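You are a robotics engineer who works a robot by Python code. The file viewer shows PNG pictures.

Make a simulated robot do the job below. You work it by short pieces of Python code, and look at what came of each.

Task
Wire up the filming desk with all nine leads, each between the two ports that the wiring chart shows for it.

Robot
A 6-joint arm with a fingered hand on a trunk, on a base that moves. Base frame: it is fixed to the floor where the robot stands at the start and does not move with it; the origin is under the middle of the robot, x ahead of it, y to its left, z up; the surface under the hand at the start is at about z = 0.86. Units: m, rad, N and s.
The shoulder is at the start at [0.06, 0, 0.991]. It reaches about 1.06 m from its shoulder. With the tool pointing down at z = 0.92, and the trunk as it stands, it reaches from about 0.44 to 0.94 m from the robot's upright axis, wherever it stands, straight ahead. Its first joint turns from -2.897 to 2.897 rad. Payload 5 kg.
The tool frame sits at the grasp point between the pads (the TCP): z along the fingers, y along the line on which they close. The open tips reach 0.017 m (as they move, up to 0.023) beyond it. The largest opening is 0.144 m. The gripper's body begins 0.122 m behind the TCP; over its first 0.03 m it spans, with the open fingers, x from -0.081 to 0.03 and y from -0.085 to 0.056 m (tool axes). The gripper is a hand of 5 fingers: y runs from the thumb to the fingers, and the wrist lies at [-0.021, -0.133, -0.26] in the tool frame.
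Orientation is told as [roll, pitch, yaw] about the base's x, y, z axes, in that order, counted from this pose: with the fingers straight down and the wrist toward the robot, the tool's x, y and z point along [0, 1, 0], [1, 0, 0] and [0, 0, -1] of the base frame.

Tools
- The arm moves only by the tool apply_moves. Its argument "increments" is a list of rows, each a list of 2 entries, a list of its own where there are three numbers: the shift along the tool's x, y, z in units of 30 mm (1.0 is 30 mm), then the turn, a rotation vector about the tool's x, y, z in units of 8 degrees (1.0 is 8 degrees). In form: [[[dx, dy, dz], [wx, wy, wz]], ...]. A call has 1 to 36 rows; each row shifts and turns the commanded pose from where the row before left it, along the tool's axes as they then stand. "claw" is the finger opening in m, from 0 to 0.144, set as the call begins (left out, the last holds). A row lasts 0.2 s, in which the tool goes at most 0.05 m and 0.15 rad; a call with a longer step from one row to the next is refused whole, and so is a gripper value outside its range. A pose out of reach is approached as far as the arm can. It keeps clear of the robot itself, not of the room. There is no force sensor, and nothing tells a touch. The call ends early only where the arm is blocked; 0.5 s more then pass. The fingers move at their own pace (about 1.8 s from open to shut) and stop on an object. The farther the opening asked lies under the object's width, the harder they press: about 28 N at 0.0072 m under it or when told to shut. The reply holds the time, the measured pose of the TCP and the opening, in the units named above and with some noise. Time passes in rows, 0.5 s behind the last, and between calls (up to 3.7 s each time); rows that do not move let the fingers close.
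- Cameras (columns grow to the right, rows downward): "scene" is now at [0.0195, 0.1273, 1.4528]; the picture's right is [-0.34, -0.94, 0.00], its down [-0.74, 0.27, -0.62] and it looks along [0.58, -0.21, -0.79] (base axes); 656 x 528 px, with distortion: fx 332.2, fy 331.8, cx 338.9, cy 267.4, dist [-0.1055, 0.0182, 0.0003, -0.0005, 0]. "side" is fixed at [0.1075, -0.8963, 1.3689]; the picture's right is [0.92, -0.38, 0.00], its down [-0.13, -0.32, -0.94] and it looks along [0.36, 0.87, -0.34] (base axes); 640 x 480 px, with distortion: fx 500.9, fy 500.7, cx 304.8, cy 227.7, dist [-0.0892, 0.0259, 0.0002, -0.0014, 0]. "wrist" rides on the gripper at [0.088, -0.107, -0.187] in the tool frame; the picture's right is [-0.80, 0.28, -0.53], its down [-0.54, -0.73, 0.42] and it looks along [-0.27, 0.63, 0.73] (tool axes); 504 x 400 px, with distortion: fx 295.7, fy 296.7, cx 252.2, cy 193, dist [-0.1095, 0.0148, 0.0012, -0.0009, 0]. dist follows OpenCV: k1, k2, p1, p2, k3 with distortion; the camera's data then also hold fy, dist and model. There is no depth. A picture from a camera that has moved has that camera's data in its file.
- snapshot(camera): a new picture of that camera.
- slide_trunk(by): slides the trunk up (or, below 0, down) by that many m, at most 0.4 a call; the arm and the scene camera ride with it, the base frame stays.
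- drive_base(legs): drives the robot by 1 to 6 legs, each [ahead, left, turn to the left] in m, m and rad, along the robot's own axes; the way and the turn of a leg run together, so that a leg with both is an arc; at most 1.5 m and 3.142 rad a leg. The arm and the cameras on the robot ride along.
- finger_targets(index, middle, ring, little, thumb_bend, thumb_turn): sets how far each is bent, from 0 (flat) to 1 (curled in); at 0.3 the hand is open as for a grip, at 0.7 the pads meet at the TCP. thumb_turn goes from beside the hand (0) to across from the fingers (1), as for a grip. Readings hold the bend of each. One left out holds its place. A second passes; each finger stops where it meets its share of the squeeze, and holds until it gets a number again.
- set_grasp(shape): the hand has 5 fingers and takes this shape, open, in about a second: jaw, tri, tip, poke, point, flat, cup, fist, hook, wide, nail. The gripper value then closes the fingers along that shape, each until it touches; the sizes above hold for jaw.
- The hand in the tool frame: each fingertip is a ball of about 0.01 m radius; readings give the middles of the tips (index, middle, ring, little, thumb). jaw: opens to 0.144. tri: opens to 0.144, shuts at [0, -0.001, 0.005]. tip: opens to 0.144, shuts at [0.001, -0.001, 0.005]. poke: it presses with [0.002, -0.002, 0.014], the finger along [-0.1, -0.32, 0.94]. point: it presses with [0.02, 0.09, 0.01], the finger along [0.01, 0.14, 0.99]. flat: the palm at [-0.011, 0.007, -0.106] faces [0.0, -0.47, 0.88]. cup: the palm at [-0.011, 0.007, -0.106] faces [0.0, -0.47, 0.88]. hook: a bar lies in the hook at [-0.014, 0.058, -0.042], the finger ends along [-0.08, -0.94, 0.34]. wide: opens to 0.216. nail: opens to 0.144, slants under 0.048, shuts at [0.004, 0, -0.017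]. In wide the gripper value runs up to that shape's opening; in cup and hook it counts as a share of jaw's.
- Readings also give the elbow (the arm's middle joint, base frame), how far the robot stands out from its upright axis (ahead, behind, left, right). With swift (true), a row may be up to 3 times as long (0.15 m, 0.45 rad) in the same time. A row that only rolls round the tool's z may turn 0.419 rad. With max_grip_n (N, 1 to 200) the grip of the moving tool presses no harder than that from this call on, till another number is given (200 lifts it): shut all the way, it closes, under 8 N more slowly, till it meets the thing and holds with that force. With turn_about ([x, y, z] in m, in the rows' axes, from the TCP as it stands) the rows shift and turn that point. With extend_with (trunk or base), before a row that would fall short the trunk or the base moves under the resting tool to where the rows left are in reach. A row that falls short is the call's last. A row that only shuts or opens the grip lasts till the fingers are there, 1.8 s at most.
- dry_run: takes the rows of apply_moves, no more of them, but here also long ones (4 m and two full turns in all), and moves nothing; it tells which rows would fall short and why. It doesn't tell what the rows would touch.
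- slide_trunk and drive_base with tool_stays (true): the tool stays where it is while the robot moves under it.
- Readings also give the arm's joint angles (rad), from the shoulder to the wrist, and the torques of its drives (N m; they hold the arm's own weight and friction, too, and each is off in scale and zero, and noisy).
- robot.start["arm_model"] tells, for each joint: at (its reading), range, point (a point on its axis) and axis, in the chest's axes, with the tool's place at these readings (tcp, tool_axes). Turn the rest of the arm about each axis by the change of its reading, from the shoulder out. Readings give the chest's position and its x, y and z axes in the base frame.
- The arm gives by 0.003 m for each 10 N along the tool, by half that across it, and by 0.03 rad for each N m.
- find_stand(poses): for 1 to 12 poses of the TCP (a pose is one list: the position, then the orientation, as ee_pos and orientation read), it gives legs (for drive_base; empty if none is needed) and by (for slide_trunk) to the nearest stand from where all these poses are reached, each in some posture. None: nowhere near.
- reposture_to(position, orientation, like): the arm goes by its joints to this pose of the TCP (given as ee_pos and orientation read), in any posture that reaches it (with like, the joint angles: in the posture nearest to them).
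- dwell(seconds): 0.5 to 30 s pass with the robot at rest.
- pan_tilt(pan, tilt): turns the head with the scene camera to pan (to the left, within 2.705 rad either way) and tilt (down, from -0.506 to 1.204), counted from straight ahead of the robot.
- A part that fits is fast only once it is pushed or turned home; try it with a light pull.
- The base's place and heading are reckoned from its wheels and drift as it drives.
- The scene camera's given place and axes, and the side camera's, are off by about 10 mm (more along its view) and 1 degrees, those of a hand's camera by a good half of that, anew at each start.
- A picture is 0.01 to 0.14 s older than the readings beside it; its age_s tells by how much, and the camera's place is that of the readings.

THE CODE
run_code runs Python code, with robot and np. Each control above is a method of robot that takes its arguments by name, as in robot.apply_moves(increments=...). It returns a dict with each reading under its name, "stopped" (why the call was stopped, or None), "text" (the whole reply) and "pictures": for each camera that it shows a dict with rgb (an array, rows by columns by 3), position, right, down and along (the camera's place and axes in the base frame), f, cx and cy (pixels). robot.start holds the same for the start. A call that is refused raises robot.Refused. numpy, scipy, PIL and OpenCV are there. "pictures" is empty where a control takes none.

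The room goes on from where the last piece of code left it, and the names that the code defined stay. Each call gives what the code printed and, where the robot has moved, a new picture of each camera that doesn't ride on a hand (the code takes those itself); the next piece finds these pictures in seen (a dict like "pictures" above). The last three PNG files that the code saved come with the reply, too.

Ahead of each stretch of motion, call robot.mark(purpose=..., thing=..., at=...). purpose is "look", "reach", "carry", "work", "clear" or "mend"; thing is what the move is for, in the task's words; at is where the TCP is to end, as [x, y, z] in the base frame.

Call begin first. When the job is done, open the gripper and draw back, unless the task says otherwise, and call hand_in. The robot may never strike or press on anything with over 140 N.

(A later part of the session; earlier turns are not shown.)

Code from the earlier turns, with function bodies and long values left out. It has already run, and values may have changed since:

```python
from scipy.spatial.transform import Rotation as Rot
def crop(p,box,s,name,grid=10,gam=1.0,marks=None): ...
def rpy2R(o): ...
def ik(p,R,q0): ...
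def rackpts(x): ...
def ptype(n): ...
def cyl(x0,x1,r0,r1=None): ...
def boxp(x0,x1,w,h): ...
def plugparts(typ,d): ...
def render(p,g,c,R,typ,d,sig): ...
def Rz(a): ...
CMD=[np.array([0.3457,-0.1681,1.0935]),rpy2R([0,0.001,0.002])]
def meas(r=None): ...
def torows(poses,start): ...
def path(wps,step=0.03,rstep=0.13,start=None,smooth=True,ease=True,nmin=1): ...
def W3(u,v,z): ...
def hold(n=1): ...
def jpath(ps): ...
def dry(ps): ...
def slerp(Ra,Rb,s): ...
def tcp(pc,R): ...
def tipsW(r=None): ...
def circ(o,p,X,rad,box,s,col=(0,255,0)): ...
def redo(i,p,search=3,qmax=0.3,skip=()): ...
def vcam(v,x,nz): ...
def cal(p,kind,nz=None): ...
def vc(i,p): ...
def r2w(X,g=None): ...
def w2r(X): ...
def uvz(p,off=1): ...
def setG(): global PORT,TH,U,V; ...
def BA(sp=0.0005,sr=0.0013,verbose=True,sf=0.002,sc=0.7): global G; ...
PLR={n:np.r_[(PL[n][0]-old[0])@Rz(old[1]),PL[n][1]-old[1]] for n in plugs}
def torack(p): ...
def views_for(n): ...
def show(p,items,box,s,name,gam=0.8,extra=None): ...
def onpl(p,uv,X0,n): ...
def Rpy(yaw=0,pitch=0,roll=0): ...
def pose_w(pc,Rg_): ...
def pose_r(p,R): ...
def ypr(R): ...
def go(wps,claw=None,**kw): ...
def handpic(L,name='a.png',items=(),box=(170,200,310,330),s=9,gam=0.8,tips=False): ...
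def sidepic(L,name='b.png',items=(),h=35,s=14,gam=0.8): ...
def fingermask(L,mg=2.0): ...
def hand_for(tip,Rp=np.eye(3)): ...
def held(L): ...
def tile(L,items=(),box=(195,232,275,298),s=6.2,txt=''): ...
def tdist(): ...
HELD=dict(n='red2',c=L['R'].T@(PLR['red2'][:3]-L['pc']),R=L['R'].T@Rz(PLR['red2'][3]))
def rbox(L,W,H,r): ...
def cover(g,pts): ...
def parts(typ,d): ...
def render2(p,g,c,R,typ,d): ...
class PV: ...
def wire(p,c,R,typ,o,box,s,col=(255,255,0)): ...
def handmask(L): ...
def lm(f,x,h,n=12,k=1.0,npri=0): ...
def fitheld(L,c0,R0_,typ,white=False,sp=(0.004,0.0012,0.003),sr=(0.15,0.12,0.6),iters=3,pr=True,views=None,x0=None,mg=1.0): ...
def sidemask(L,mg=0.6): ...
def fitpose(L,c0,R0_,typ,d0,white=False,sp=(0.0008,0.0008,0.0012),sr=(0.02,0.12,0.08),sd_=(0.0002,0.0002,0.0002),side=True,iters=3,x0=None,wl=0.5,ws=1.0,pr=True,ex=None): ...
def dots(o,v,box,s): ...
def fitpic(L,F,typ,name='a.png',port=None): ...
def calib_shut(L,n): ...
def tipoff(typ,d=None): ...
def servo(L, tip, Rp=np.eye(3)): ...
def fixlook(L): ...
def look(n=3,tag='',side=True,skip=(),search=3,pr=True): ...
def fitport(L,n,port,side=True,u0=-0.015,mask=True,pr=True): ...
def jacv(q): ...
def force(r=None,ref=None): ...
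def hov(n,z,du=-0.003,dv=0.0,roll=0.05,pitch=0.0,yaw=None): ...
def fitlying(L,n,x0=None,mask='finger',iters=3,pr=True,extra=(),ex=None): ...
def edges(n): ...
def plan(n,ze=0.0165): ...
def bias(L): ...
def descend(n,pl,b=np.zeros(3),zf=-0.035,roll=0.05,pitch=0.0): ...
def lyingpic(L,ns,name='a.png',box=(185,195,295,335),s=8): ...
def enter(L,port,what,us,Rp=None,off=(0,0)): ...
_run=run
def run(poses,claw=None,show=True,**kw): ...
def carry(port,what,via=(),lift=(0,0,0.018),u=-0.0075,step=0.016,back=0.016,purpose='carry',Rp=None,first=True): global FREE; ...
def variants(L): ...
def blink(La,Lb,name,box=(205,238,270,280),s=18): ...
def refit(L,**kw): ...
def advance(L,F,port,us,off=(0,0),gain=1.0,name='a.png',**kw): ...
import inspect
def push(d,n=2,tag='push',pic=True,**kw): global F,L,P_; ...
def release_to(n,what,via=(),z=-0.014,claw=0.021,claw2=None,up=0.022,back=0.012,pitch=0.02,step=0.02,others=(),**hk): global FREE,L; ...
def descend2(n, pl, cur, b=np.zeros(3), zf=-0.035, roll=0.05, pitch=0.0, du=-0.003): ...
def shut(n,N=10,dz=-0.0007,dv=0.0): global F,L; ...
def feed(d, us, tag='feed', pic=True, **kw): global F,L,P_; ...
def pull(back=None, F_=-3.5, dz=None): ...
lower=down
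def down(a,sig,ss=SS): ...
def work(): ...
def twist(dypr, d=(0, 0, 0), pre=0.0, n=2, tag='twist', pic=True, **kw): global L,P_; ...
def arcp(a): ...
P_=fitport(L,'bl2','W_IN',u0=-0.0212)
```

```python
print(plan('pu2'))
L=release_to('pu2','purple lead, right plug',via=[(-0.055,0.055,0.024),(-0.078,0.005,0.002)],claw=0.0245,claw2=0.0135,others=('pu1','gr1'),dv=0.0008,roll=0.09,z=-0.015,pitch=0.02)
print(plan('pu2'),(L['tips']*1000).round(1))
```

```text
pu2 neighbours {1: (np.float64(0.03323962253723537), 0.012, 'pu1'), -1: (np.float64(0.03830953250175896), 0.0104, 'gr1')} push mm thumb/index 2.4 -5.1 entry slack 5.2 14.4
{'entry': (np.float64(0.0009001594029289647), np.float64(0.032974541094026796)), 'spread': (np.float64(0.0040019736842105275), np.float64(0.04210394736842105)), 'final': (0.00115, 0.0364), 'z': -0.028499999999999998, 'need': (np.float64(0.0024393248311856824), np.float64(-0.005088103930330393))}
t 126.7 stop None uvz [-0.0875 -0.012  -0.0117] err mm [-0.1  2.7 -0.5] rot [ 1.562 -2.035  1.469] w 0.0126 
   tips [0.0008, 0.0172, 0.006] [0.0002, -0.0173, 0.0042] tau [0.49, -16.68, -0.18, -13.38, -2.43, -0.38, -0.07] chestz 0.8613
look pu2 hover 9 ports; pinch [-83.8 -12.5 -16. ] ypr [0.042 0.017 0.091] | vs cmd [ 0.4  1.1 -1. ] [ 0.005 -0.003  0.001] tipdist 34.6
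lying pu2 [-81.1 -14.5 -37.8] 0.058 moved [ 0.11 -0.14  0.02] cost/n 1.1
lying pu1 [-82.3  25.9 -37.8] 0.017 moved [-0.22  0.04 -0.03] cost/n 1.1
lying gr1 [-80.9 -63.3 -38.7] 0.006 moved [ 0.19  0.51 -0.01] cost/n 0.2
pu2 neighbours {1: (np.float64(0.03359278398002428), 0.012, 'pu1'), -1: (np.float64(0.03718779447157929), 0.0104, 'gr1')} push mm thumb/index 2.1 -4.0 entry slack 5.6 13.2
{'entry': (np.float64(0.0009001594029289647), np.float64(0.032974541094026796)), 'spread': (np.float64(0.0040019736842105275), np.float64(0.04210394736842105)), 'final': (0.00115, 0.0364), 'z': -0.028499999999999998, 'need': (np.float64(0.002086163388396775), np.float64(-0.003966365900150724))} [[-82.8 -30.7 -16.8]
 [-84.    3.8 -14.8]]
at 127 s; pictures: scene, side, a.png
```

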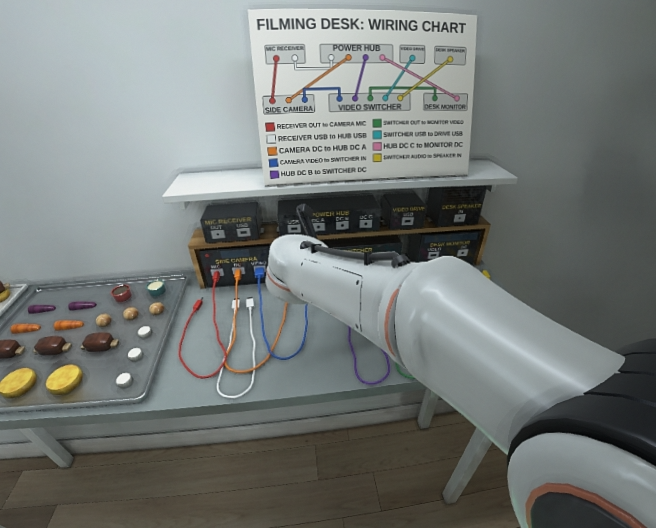

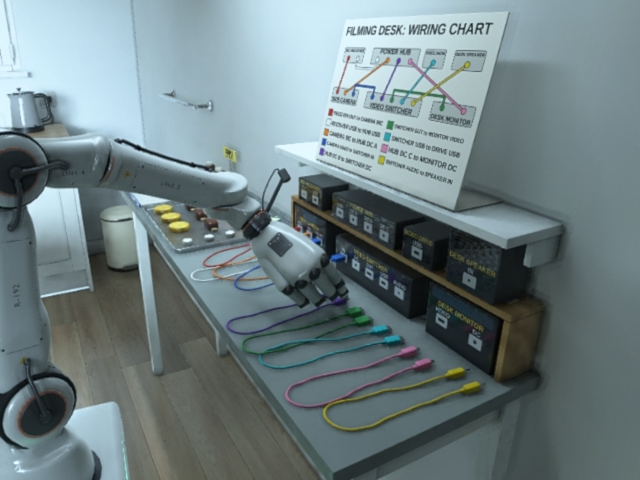

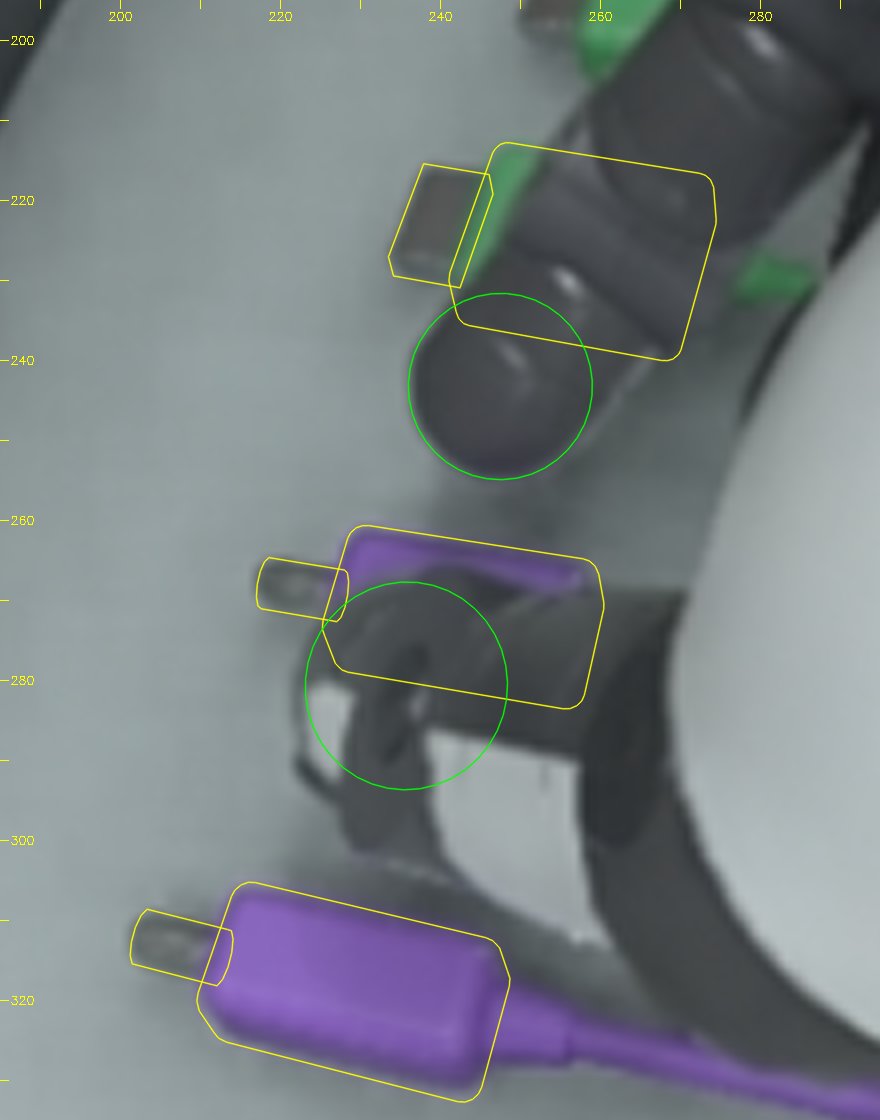

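```python
import types,dis,builtins
def gnames(co):
    s={i.argval for i in dis.get_instructions(co) if i.opname=='LOAD_GLOBAL'}
    for c_ in co.co_consts:
        if isinstance(c_,types.CodeType): s|=gnames(c_)
    return s
def used():
    U={}
    for k_,v_ in list(globals().items()):
        fs=[v_] if isinstance(v_,types.FunctionType) else ([m for m in vars(v_).values() if isinstance(m,types.FunctionType)] if isinstance(v_,type) else [])
        for f_ in fs:
            if f_.__code__.co_filename.startswith('code'):
                for g_ in gnames(f_.__code__):
                    if g_ in globals() and not callable(globals()[g_]) and not isinstance(globals()[g_],types.ModuleType): U.setdefault(g_,[]).append(k_)
    return U
for k_,v_ in used().items(): print(k_,v_[:8])
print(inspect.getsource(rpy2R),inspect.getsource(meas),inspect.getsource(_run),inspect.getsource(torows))
```

```text
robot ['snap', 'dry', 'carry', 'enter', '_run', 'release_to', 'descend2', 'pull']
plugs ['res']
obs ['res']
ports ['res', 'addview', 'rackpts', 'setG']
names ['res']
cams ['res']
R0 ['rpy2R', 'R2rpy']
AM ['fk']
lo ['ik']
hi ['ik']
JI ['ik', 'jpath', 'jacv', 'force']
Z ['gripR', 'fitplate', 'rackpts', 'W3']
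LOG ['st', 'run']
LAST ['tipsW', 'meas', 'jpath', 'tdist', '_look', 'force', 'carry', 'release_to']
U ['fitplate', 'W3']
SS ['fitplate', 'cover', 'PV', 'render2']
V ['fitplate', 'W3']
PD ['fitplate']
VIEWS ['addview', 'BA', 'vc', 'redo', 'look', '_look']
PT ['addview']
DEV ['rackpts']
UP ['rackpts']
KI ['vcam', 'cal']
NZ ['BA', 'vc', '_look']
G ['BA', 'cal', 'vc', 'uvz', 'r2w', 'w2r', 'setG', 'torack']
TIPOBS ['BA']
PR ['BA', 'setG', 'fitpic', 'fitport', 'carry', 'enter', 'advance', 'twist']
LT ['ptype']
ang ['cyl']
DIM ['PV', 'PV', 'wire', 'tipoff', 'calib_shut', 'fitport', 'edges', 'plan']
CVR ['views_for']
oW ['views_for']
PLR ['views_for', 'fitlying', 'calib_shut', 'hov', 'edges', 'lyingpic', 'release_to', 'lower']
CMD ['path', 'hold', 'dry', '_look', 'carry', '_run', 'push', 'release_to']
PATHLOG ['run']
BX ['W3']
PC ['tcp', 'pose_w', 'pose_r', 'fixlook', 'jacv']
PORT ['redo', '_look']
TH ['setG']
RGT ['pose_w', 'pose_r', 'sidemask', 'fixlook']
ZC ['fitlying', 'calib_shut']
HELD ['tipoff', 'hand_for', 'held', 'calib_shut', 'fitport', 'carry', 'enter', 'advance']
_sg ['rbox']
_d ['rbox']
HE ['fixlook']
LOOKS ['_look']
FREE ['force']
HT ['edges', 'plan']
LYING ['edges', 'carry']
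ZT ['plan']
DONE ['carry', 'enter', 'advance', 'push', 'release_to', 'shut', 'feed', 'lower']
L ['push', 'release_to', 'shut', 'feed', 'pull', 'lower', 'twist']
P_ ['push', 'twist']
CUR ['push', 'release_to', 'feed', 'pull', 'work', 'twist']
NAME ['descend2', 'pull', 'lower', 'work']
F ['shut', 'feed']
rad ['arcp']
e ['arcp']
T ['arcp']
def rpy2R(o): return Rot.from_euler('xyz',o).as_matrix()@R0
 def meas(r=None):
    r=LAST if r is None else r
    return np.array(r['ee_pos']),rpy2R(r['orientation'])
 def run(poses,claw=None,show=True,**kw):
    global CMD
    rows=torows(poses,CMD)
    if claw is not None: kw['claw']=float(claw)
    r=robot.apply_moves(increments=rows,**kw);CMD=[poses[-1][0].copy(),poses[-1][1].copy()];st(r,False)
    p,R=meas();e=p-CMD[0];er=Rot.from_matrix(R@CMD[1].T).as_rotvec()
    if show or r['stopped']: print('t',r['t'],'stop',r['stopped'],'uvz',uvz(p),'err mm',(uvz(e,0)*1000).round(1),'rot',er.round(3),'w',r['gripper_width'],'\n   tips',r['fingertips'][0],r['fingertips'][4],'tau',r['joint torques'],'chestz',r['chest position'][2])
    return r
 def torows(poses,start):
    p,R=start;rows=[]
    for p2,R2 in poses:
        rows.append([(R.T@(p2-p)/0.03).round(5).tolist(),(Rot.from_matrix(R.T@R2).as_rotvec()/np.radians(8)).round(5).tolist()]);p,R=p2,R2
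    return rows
at 127 s; pictures: none, as the robot has not moved
```

```python
R0=np.array([[0,1,0],[1,0,0],[0,0,-1.]])
print(Rot.from_matrix(meas()[1]@CMD[1].T).as_rotvec())
lower('pu2',dv=0.0002,roll=0.10,pitch=0.01,yaw=PLR['pu2'][3]-0.02,du=-0.004,others=('pu1',),step=0.007)
tp=(L['tips']-PLR['pu2'][:3])@Rz(PLR['pu2'][3])
if L['pc'][2]<-0.0338 and abs(tp[:,1].mean()-0.0008)<0.002: shut('pu2',dz=0.0)
```

```text
[ 0.0005 -0.0015  0.0042]
look pu2 open 7 ports; pinch [-84.7 -14.2 -33.9] ypr [0.041 0.011 0.098] | vs cmd [0.3 0.3 2.1] [ 0.003  0.001 -0.002] tipdist 35.8
[ 0.3  0.9 -4.9] [[-84.6, -32.3, -33.9], [-84.4, 3.4, -31.9]]
lying pu2 [-81.1 -14.1 -37.8] 0.045 moved [ 0.02  0.34 -0.01] cost/n 2.1
lying pu1 [-82.4  25.9 -37.8] 0.019 moved [-0.05 -0.02  0.  ] cost/n 1.2
tips in plug frame [[-4.4, -18.0, 3.9], [-2.5, 17.7, 5.9]]
look pu2 shut 7 ports; pinch [-84.6 -14.1 -33.6] ypr [0.041 0.01  0.096] | vs cmd [0.5 0.4 2.4] [ 0.003 -0.    -0.004] tipdist 28.3
[-0.2  0.4 -5.8] [[-83.7, -28.9, -33.5], [-84.2, -0.6, -33.1]]
fit c [-80.5 -14.  -37.8] ypr [ 0.041  0.    -0.   ] TIP [-58.3 -13.1 -37.8] d [0.5 0.2 0. ] [-0.004  0.    -0.   ] [-0.3 -0.7 -0. ] cost 15.4 sd [0.3  0.25 0.05 0.02 0.   0.03]
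in hand [ 4.1 -0.5 -4.1] [ 0.001 -0.01  -0.097]
at 129 s; pictures: scene, side, b.png, a.png
```

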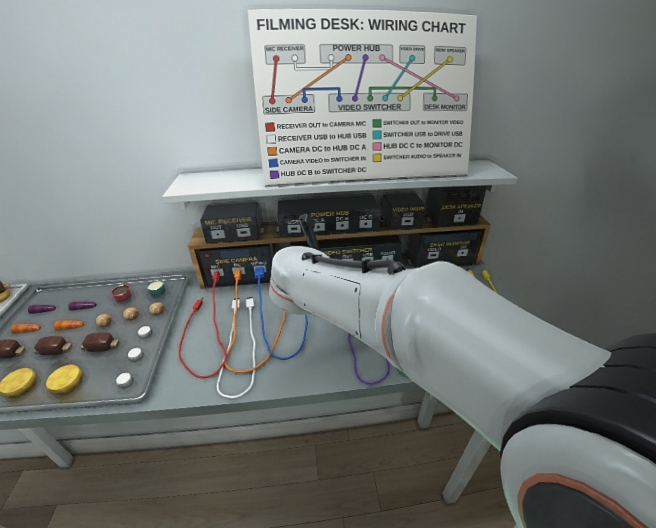

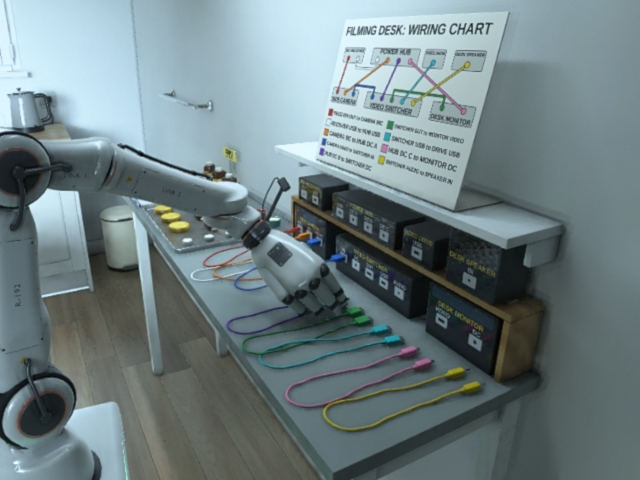

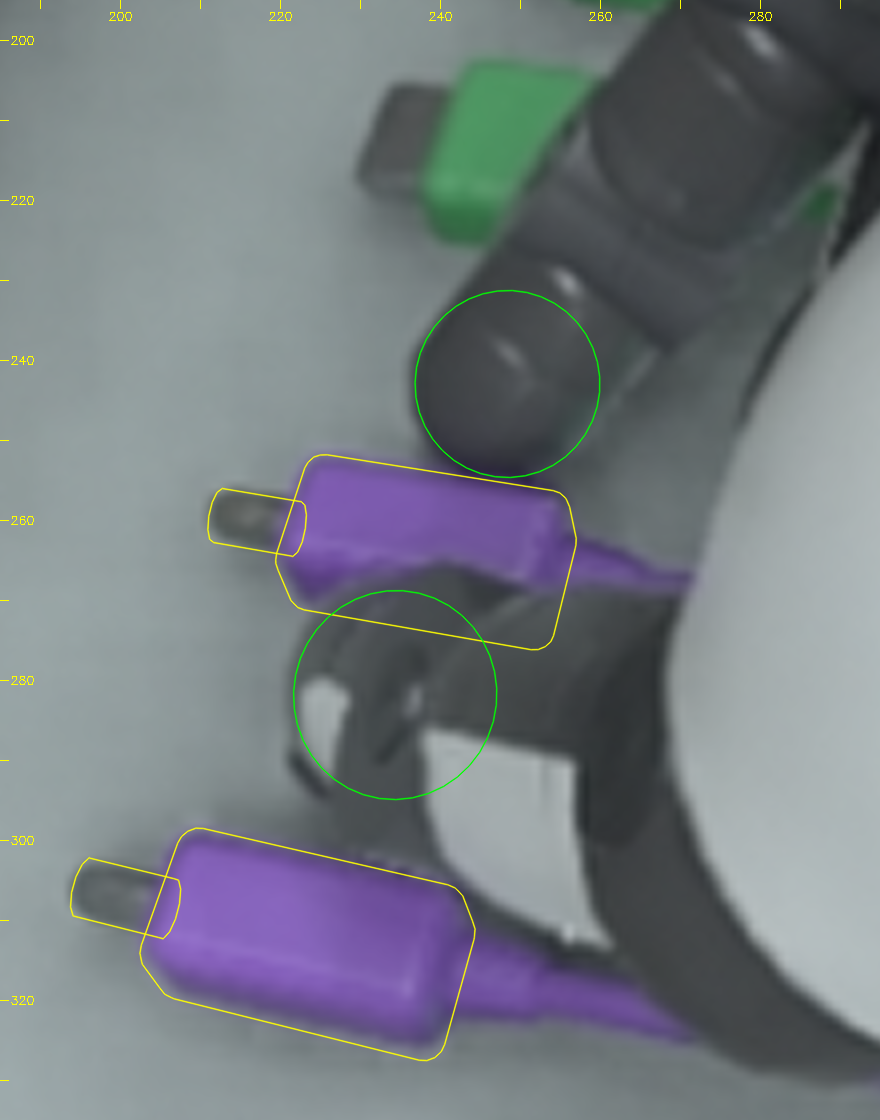

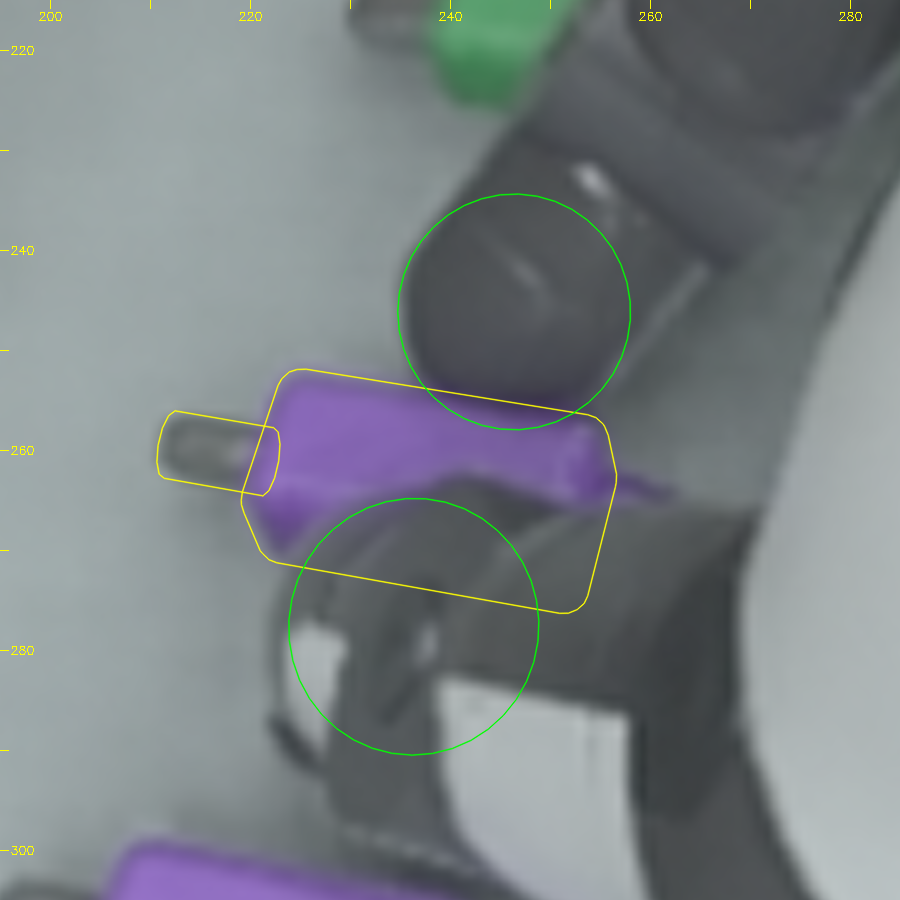

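```python
CUR=('pu2','W_DC')
L,F=carry('W_DC','purple lead plug to switcher DC port',via=[(-0.066,0.025,0.0)],u=-0.005,step=0.013,Rp=Rpy(-0.025,0,0))
print(HELD['c']*1000,ypr(HELD['R']))
```

```text
t 132.0 stop None uvz [-0.0342  0.0525  0.0076] err mm [ 0.4  2.  -1.2] rot [-0.003 -0.003  0.002] w 0.0099 
   tips [0.0018, 0.015, 0.0061] [-0.0003, -0.0152, 0.0047] tau [0.77, -22.74, -0.3, -12.8, -2.57, -0.68, 0.01] chestz 0.8613
look pu2 pre 10 ports; pinch [-30.6  52.9   3.7] ypr [-0.022  0.008  0.095] | vs cmd [ 0.7  1.6 -1.4] [ 0.003 -0.002 -0.002] tipdist 30.3
fit c [-26.7  52.6   0.1] ypr [-0.022  0.037 -0.035] TIP [-4.5 52.1 -0.8] d [-0.  -0.   0.6] [ 0.     0.039 -0.033] [-0.1 -0.1 -0. ] cost 17.7 sd [0.31 0.26 0.59 0.01 0.03 0.05]
[ 3.8882 -0.6059 -3.5823] [-0.0028  0.0292 -0.1299]
at 132 s; pictures: scene, side, a.png
```

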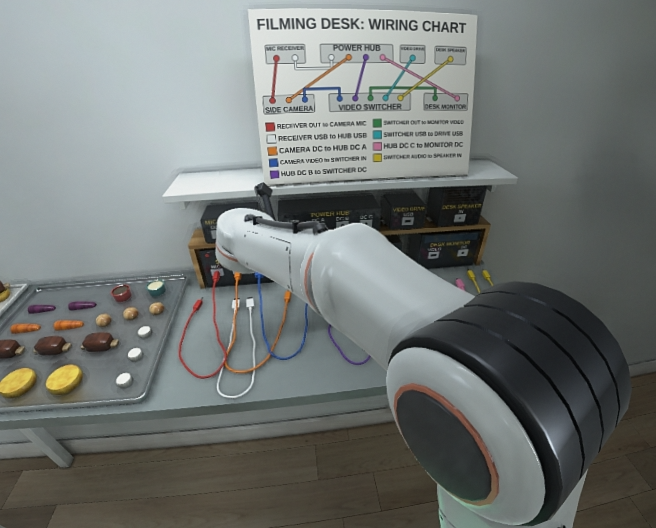

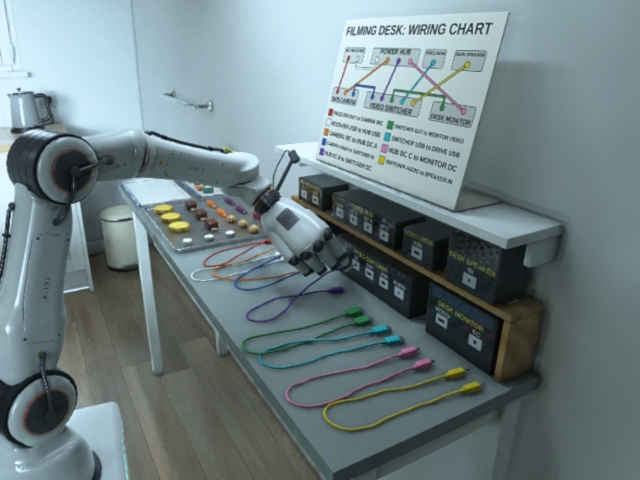

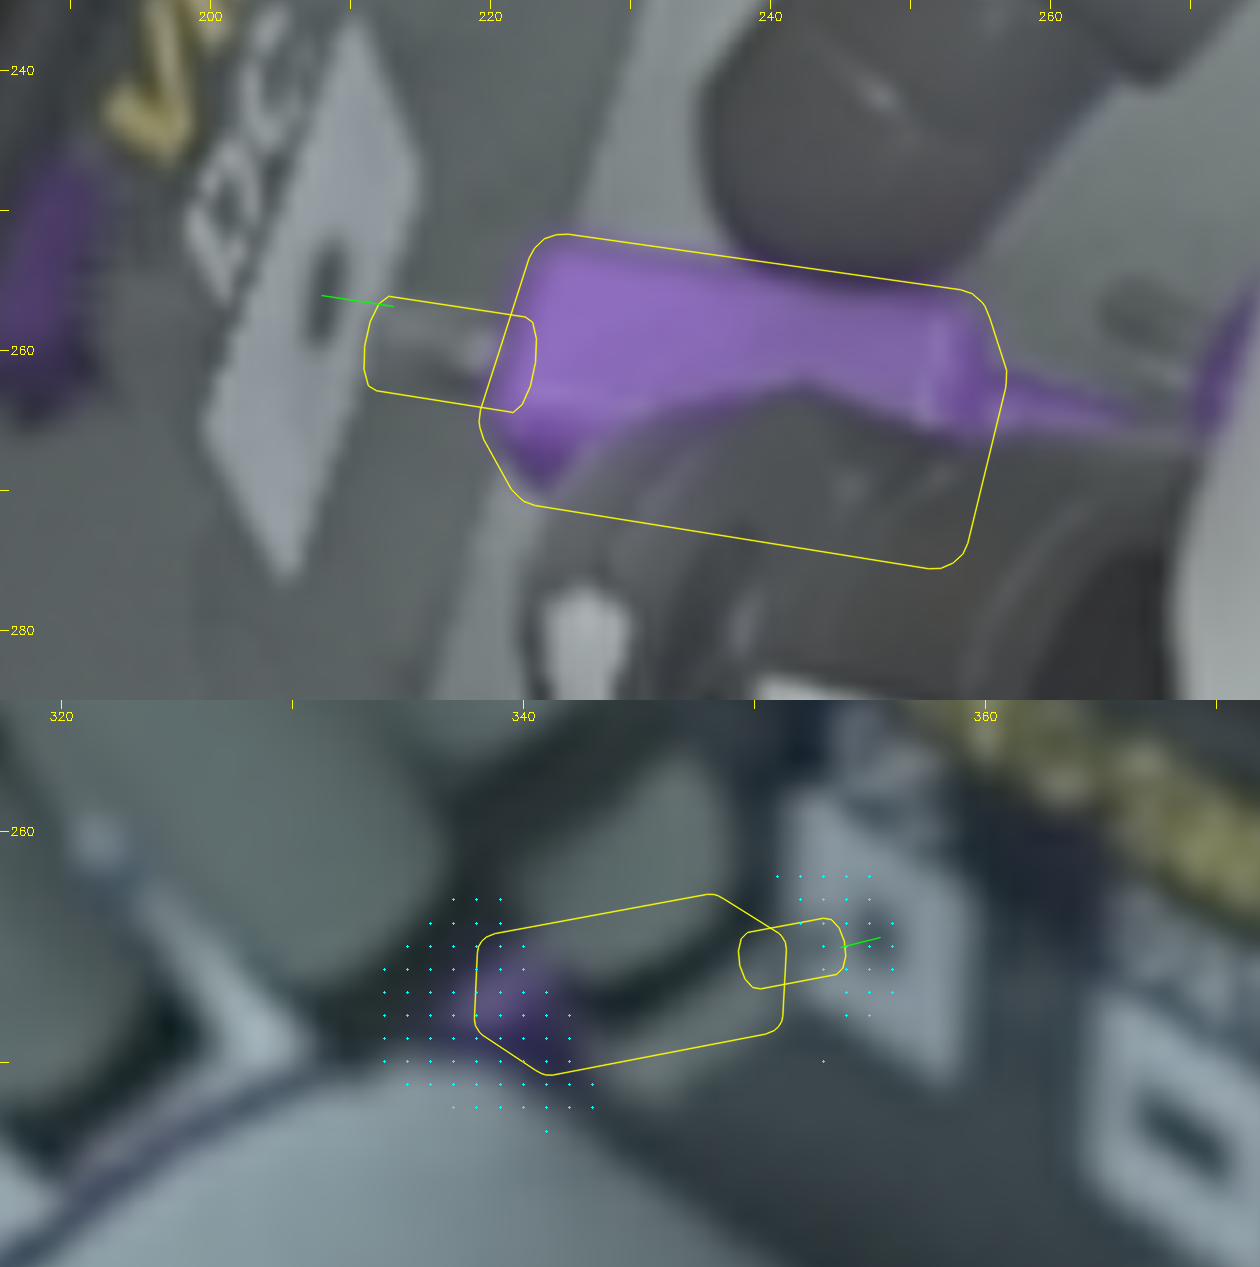

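```python
feed((-2.4,0.3),(1.5,3.0,4.0))
```

```text
look pu2 feed 9 ports; pinch [-27.4  49.5   4.7] ypr [-0.022  0.007  0.095] | vs cmd [-0.1  0.6 -0.7] [ 0.003 -0.003 -0.002] tipdist 29.8
force [-0.4 -0.4  0.1] cmd [-27.3  49.    5.4]
fit c [-23.4  49.    0.6] ypr [-0.021  0.045 -0.049] TIP [-1.2 48.5 -0.4] d [ 0.1 -0.1  0.1] [ 0.001  0.048 -0.047] [-0.  -0.1  0. ] cost 15.3 sd [0.3  0.22 0.35 0.01 0.03 0.05]
at 133 s; pictures: scene, side, a.png
```

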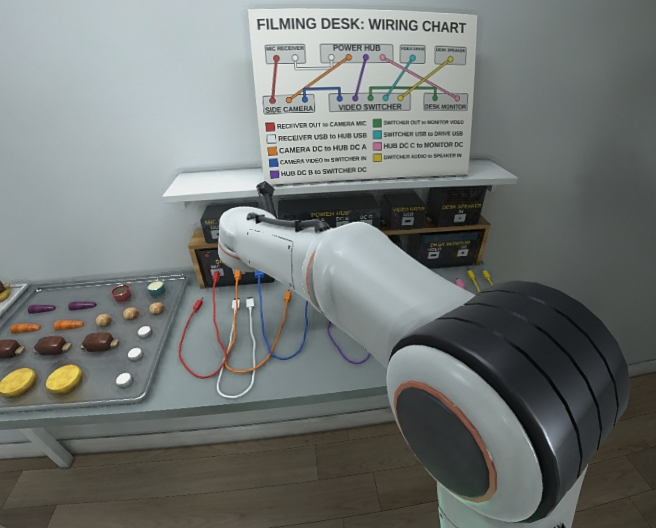

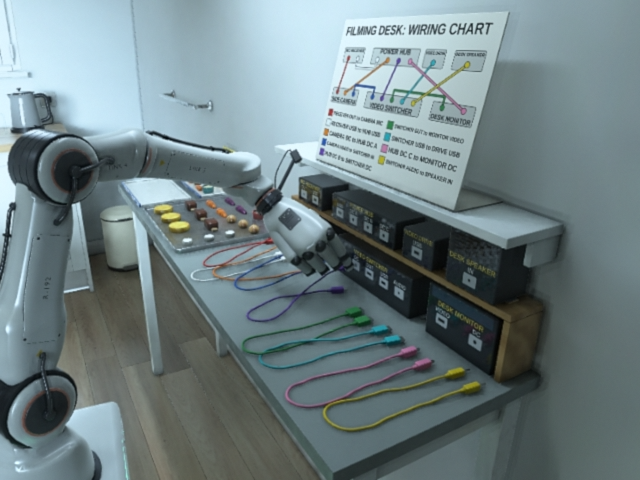

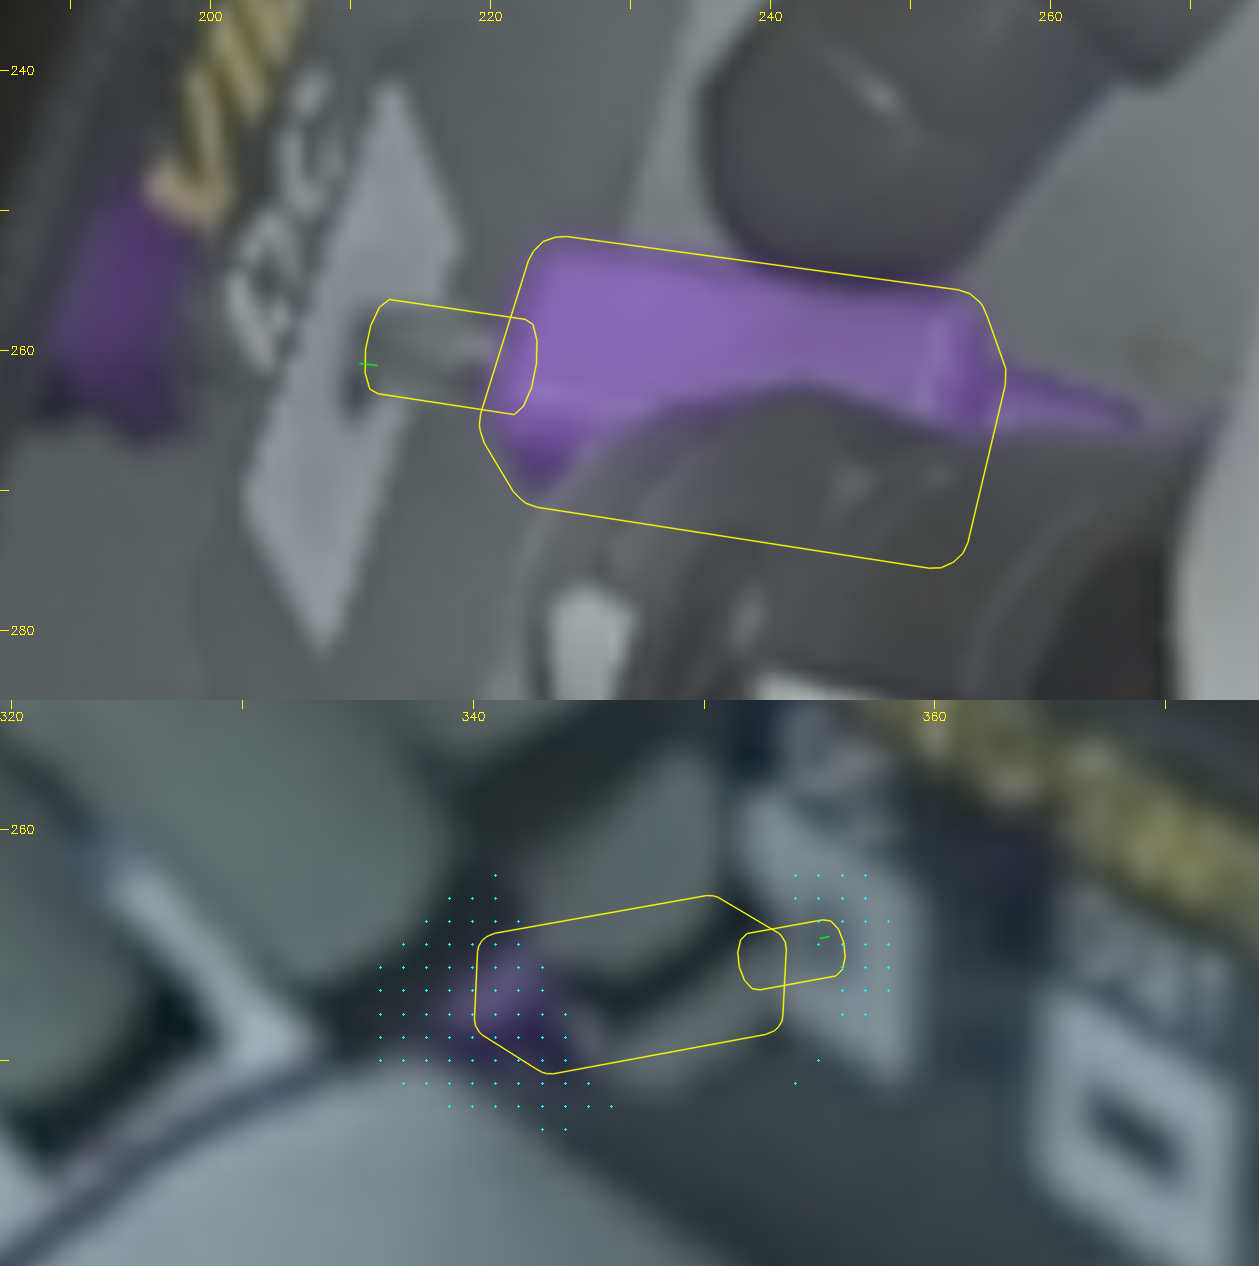

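```python
feed((0.9,-0.1),(0.3,1.2))
crop(L['cam'],(195,235,245,285),20,'b.png',gam=0.7)
```

```text
look pu2 feed 9 ports; pinch [-26.3  51.1   4.5] ypr [-0.022  0.007  0.095] | vs cmd [-0.2  1.2 -0.8] [ 0.002 -0.003 -0.002] tipdist 28.4
force [0.6 0.2 0.6] cmd [-26.1  49.9   5.3]
fit c [-22.5  50.7   0.4] ypr [-0.023 -0.002 -0.035] TIP [-0.2 50.2  0.5] d [-0.2 -0.   0.1] [-0.     0.001 -0.033] [-0. -0.  0.] cost 10.6 sd [0.35 0.23 0.36 0.01 0.04 0.06]
at 134 s; pictures: scene, side, a.png, b.png
```

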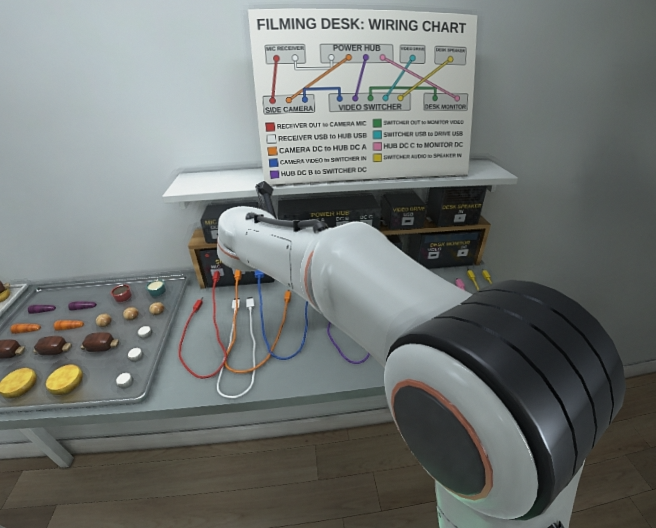

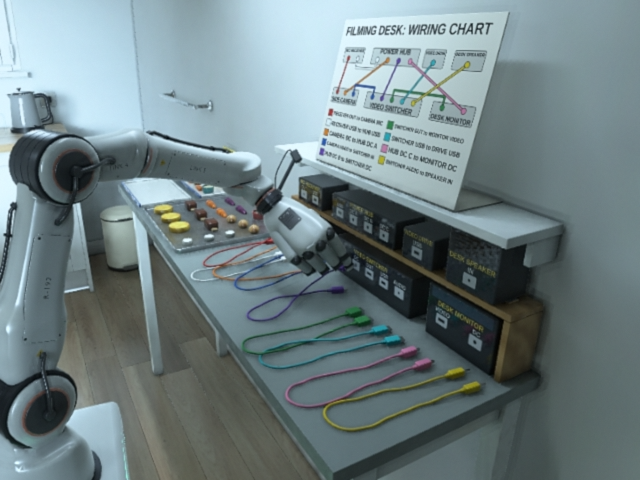

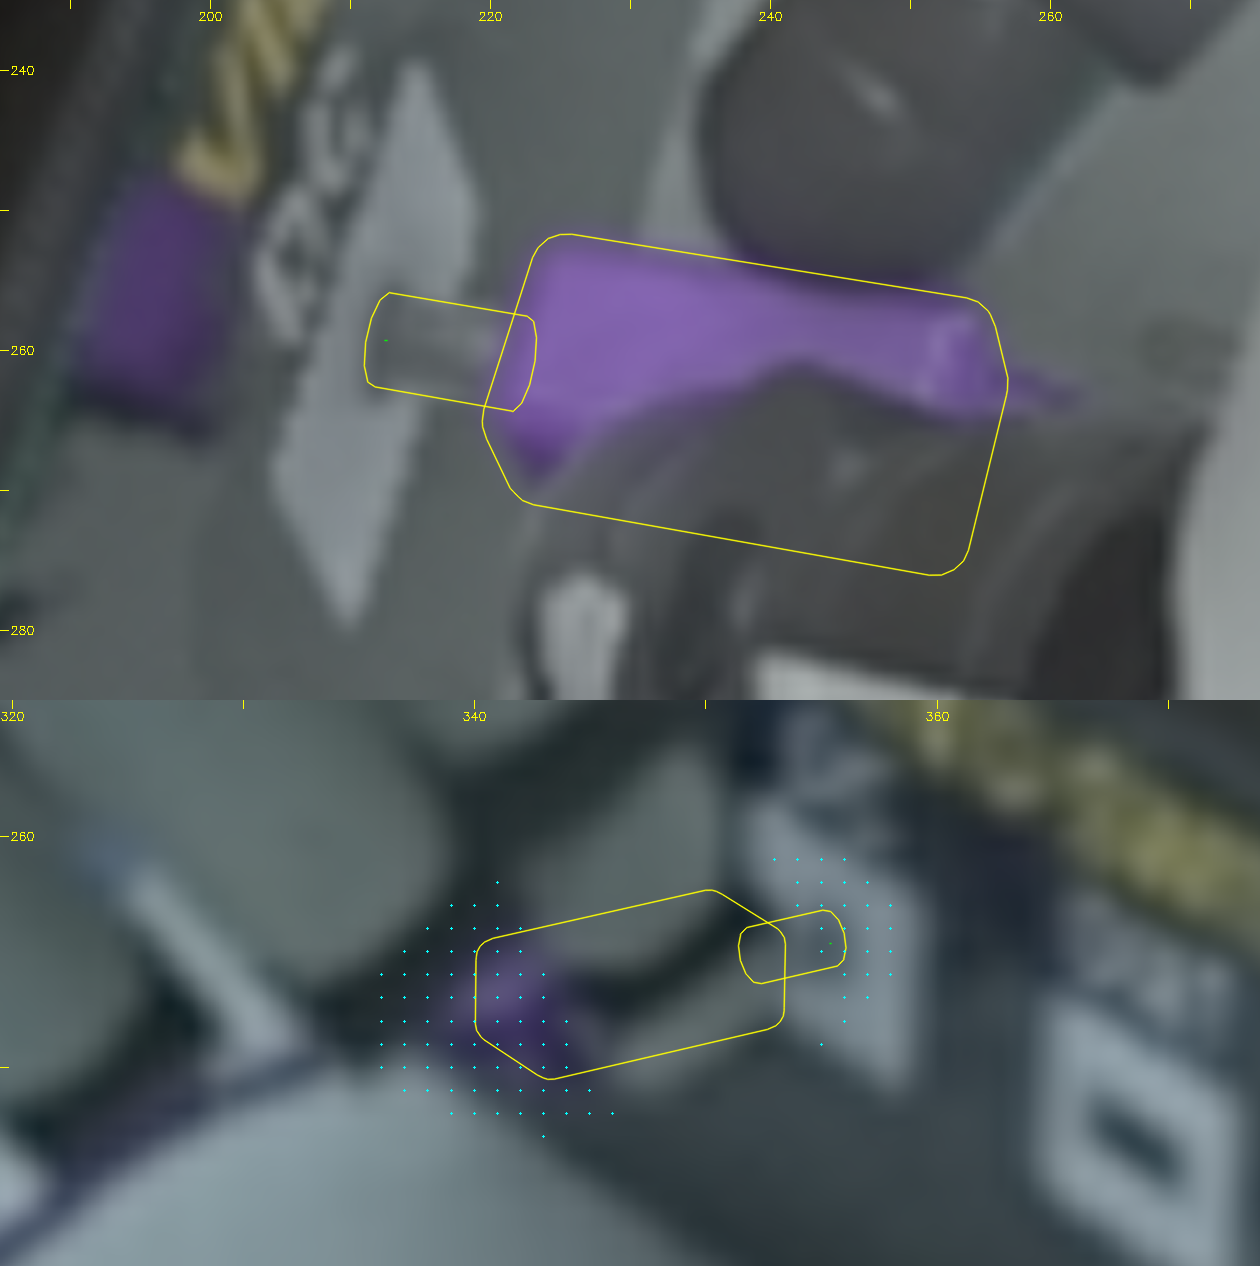

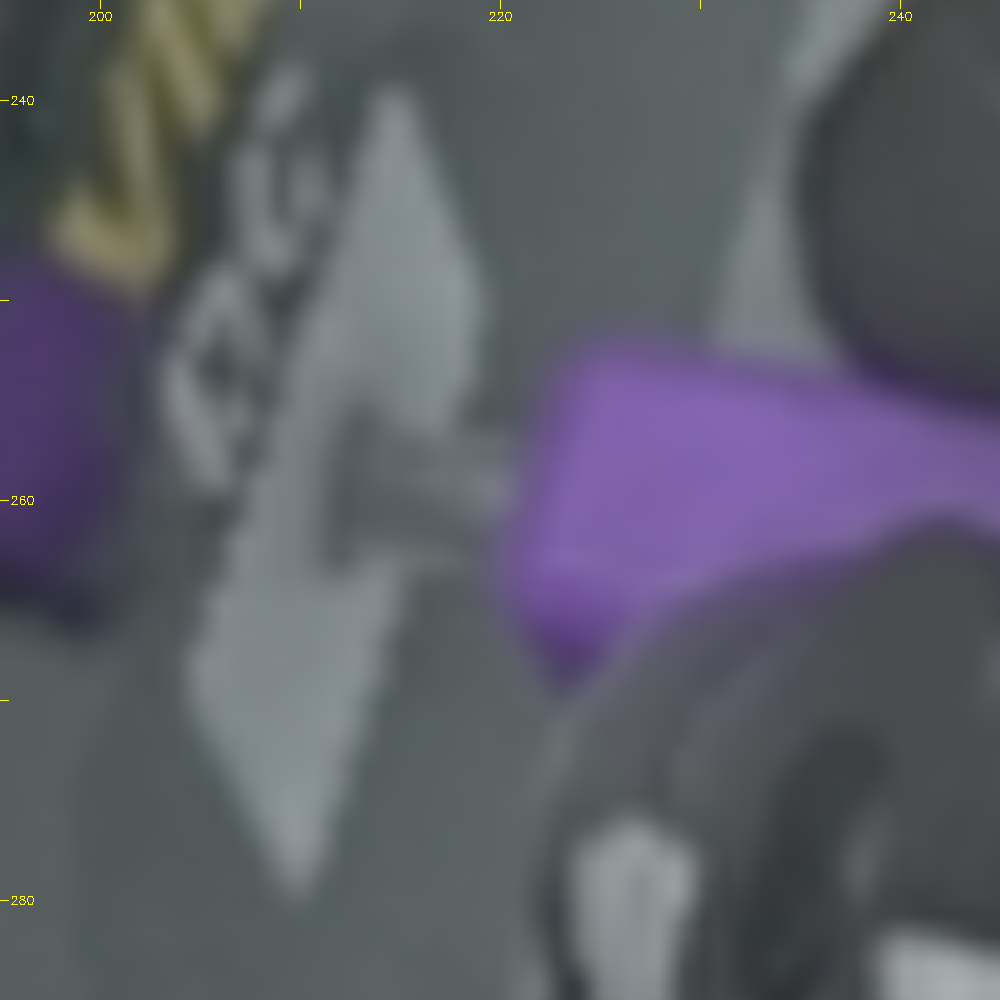

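```python
work();push((4.5,-0.1,-0.8),n=3,claw=0.0,max_grip_n=14)
```

```text
look pu2 push 8 ports; pinch [-23.   50.1   4.5] ypr [-0.023  0.007  0.095] | vs cmd [-1.4  0.3  0.1] [ 0.002 -0.003 -0.002] tipdist 28.4
force [ 5.1  0.1 -1.1] cmd [-21.6  49.8   4.5]
in port W_DC gap mm 6.18 ypr [ 0.011  0.003 -0.071] off [-0.   0.1] cost 10.0
plug in hand mm [ 3.1 -0.3 -4.4]
at 135 s; pictures: scene, side, a.png
```

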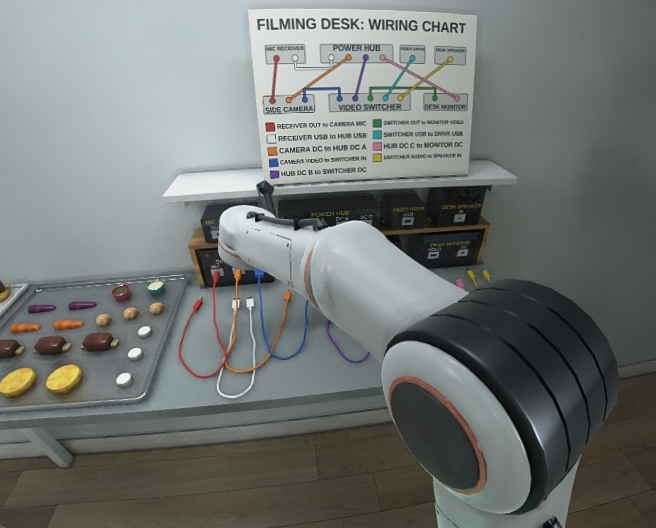

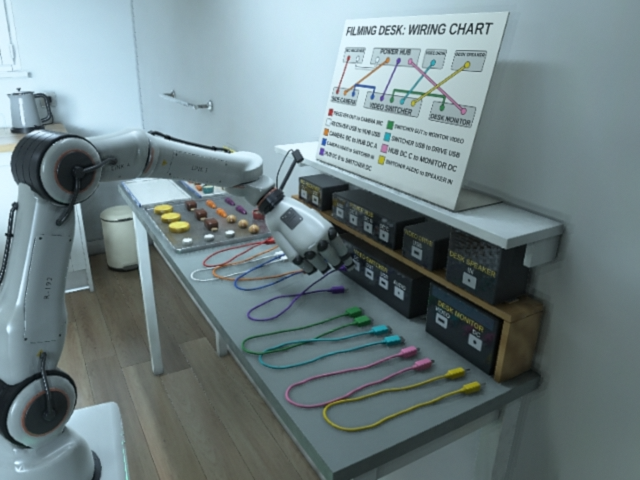

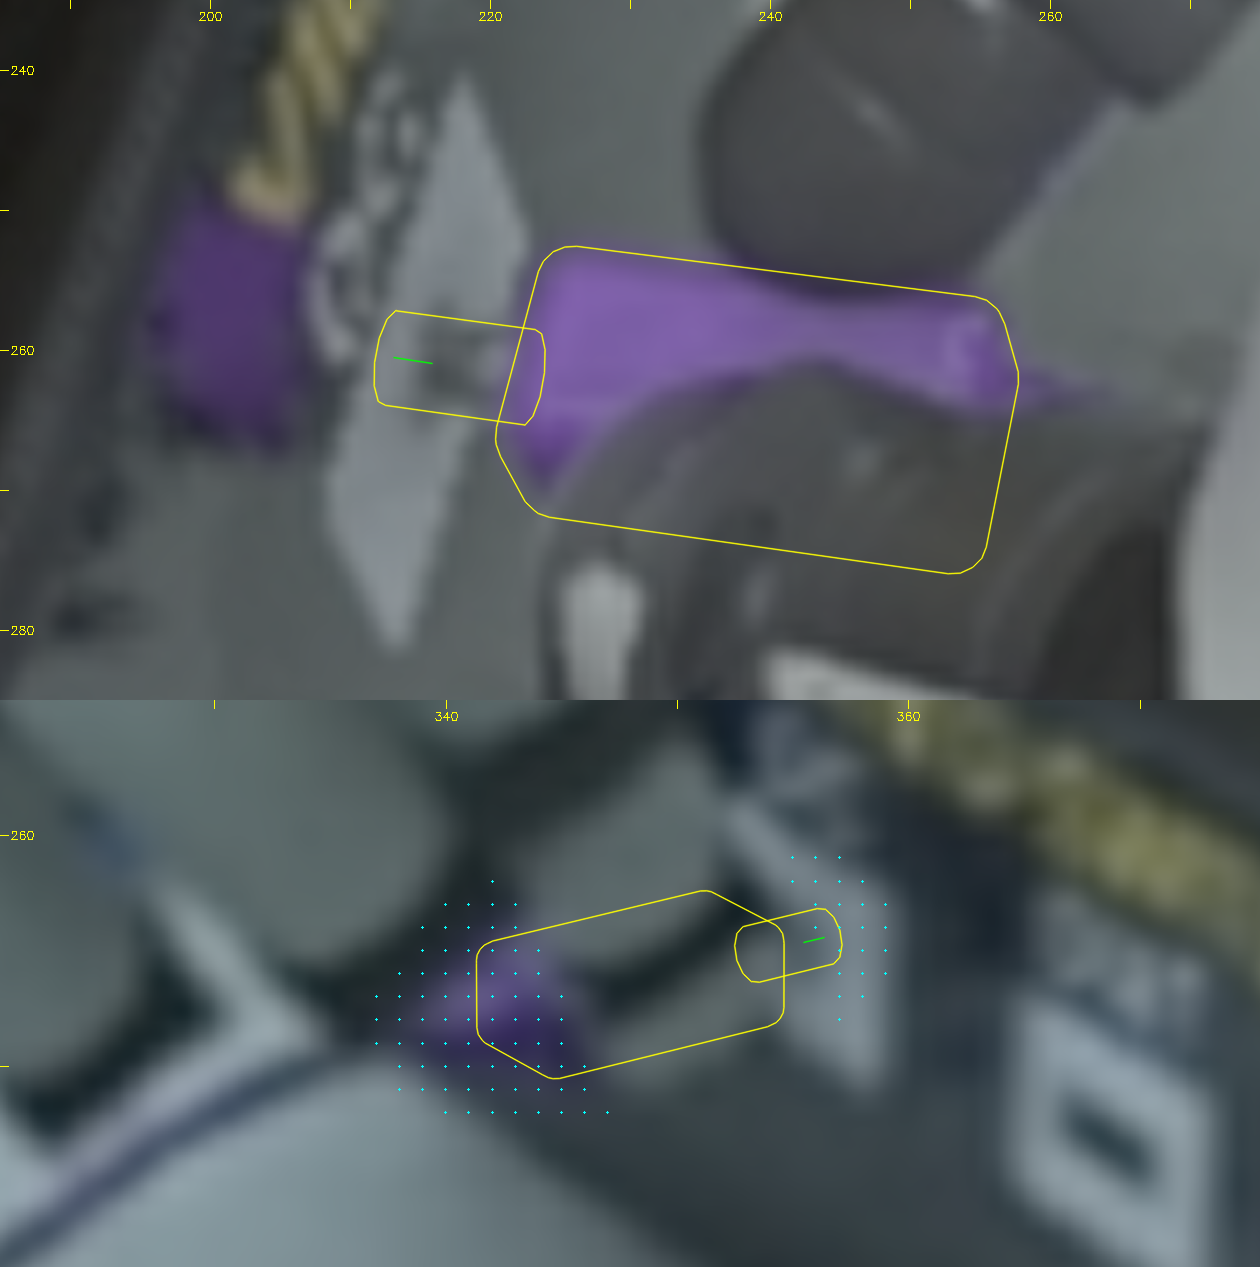

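```python
push((7.5,0.2,-0.9),n=4,claw=0.0,max_grip_n=18)
```

```text
look pu2 push 6 ports; pinch [-16.9  50.3   4.2] ypr [-0.026  0.007  0.095] | vs cmd [-2.8  0.3  0.7] [-0.001 -0.003 -0.002] tipdist 27.6
force [10.8  0.8 -3.4] cmd [-14.1  50.    3.6]
in port W_DC gap mm 0.82 ypr [ 0.029 -0.009 -0.138] off [-0. -0.] cost 28.2
plug in hand mm [ 2.4 -0.7 -4.4]
at 136 s; pictures: scene, side, a.png
```

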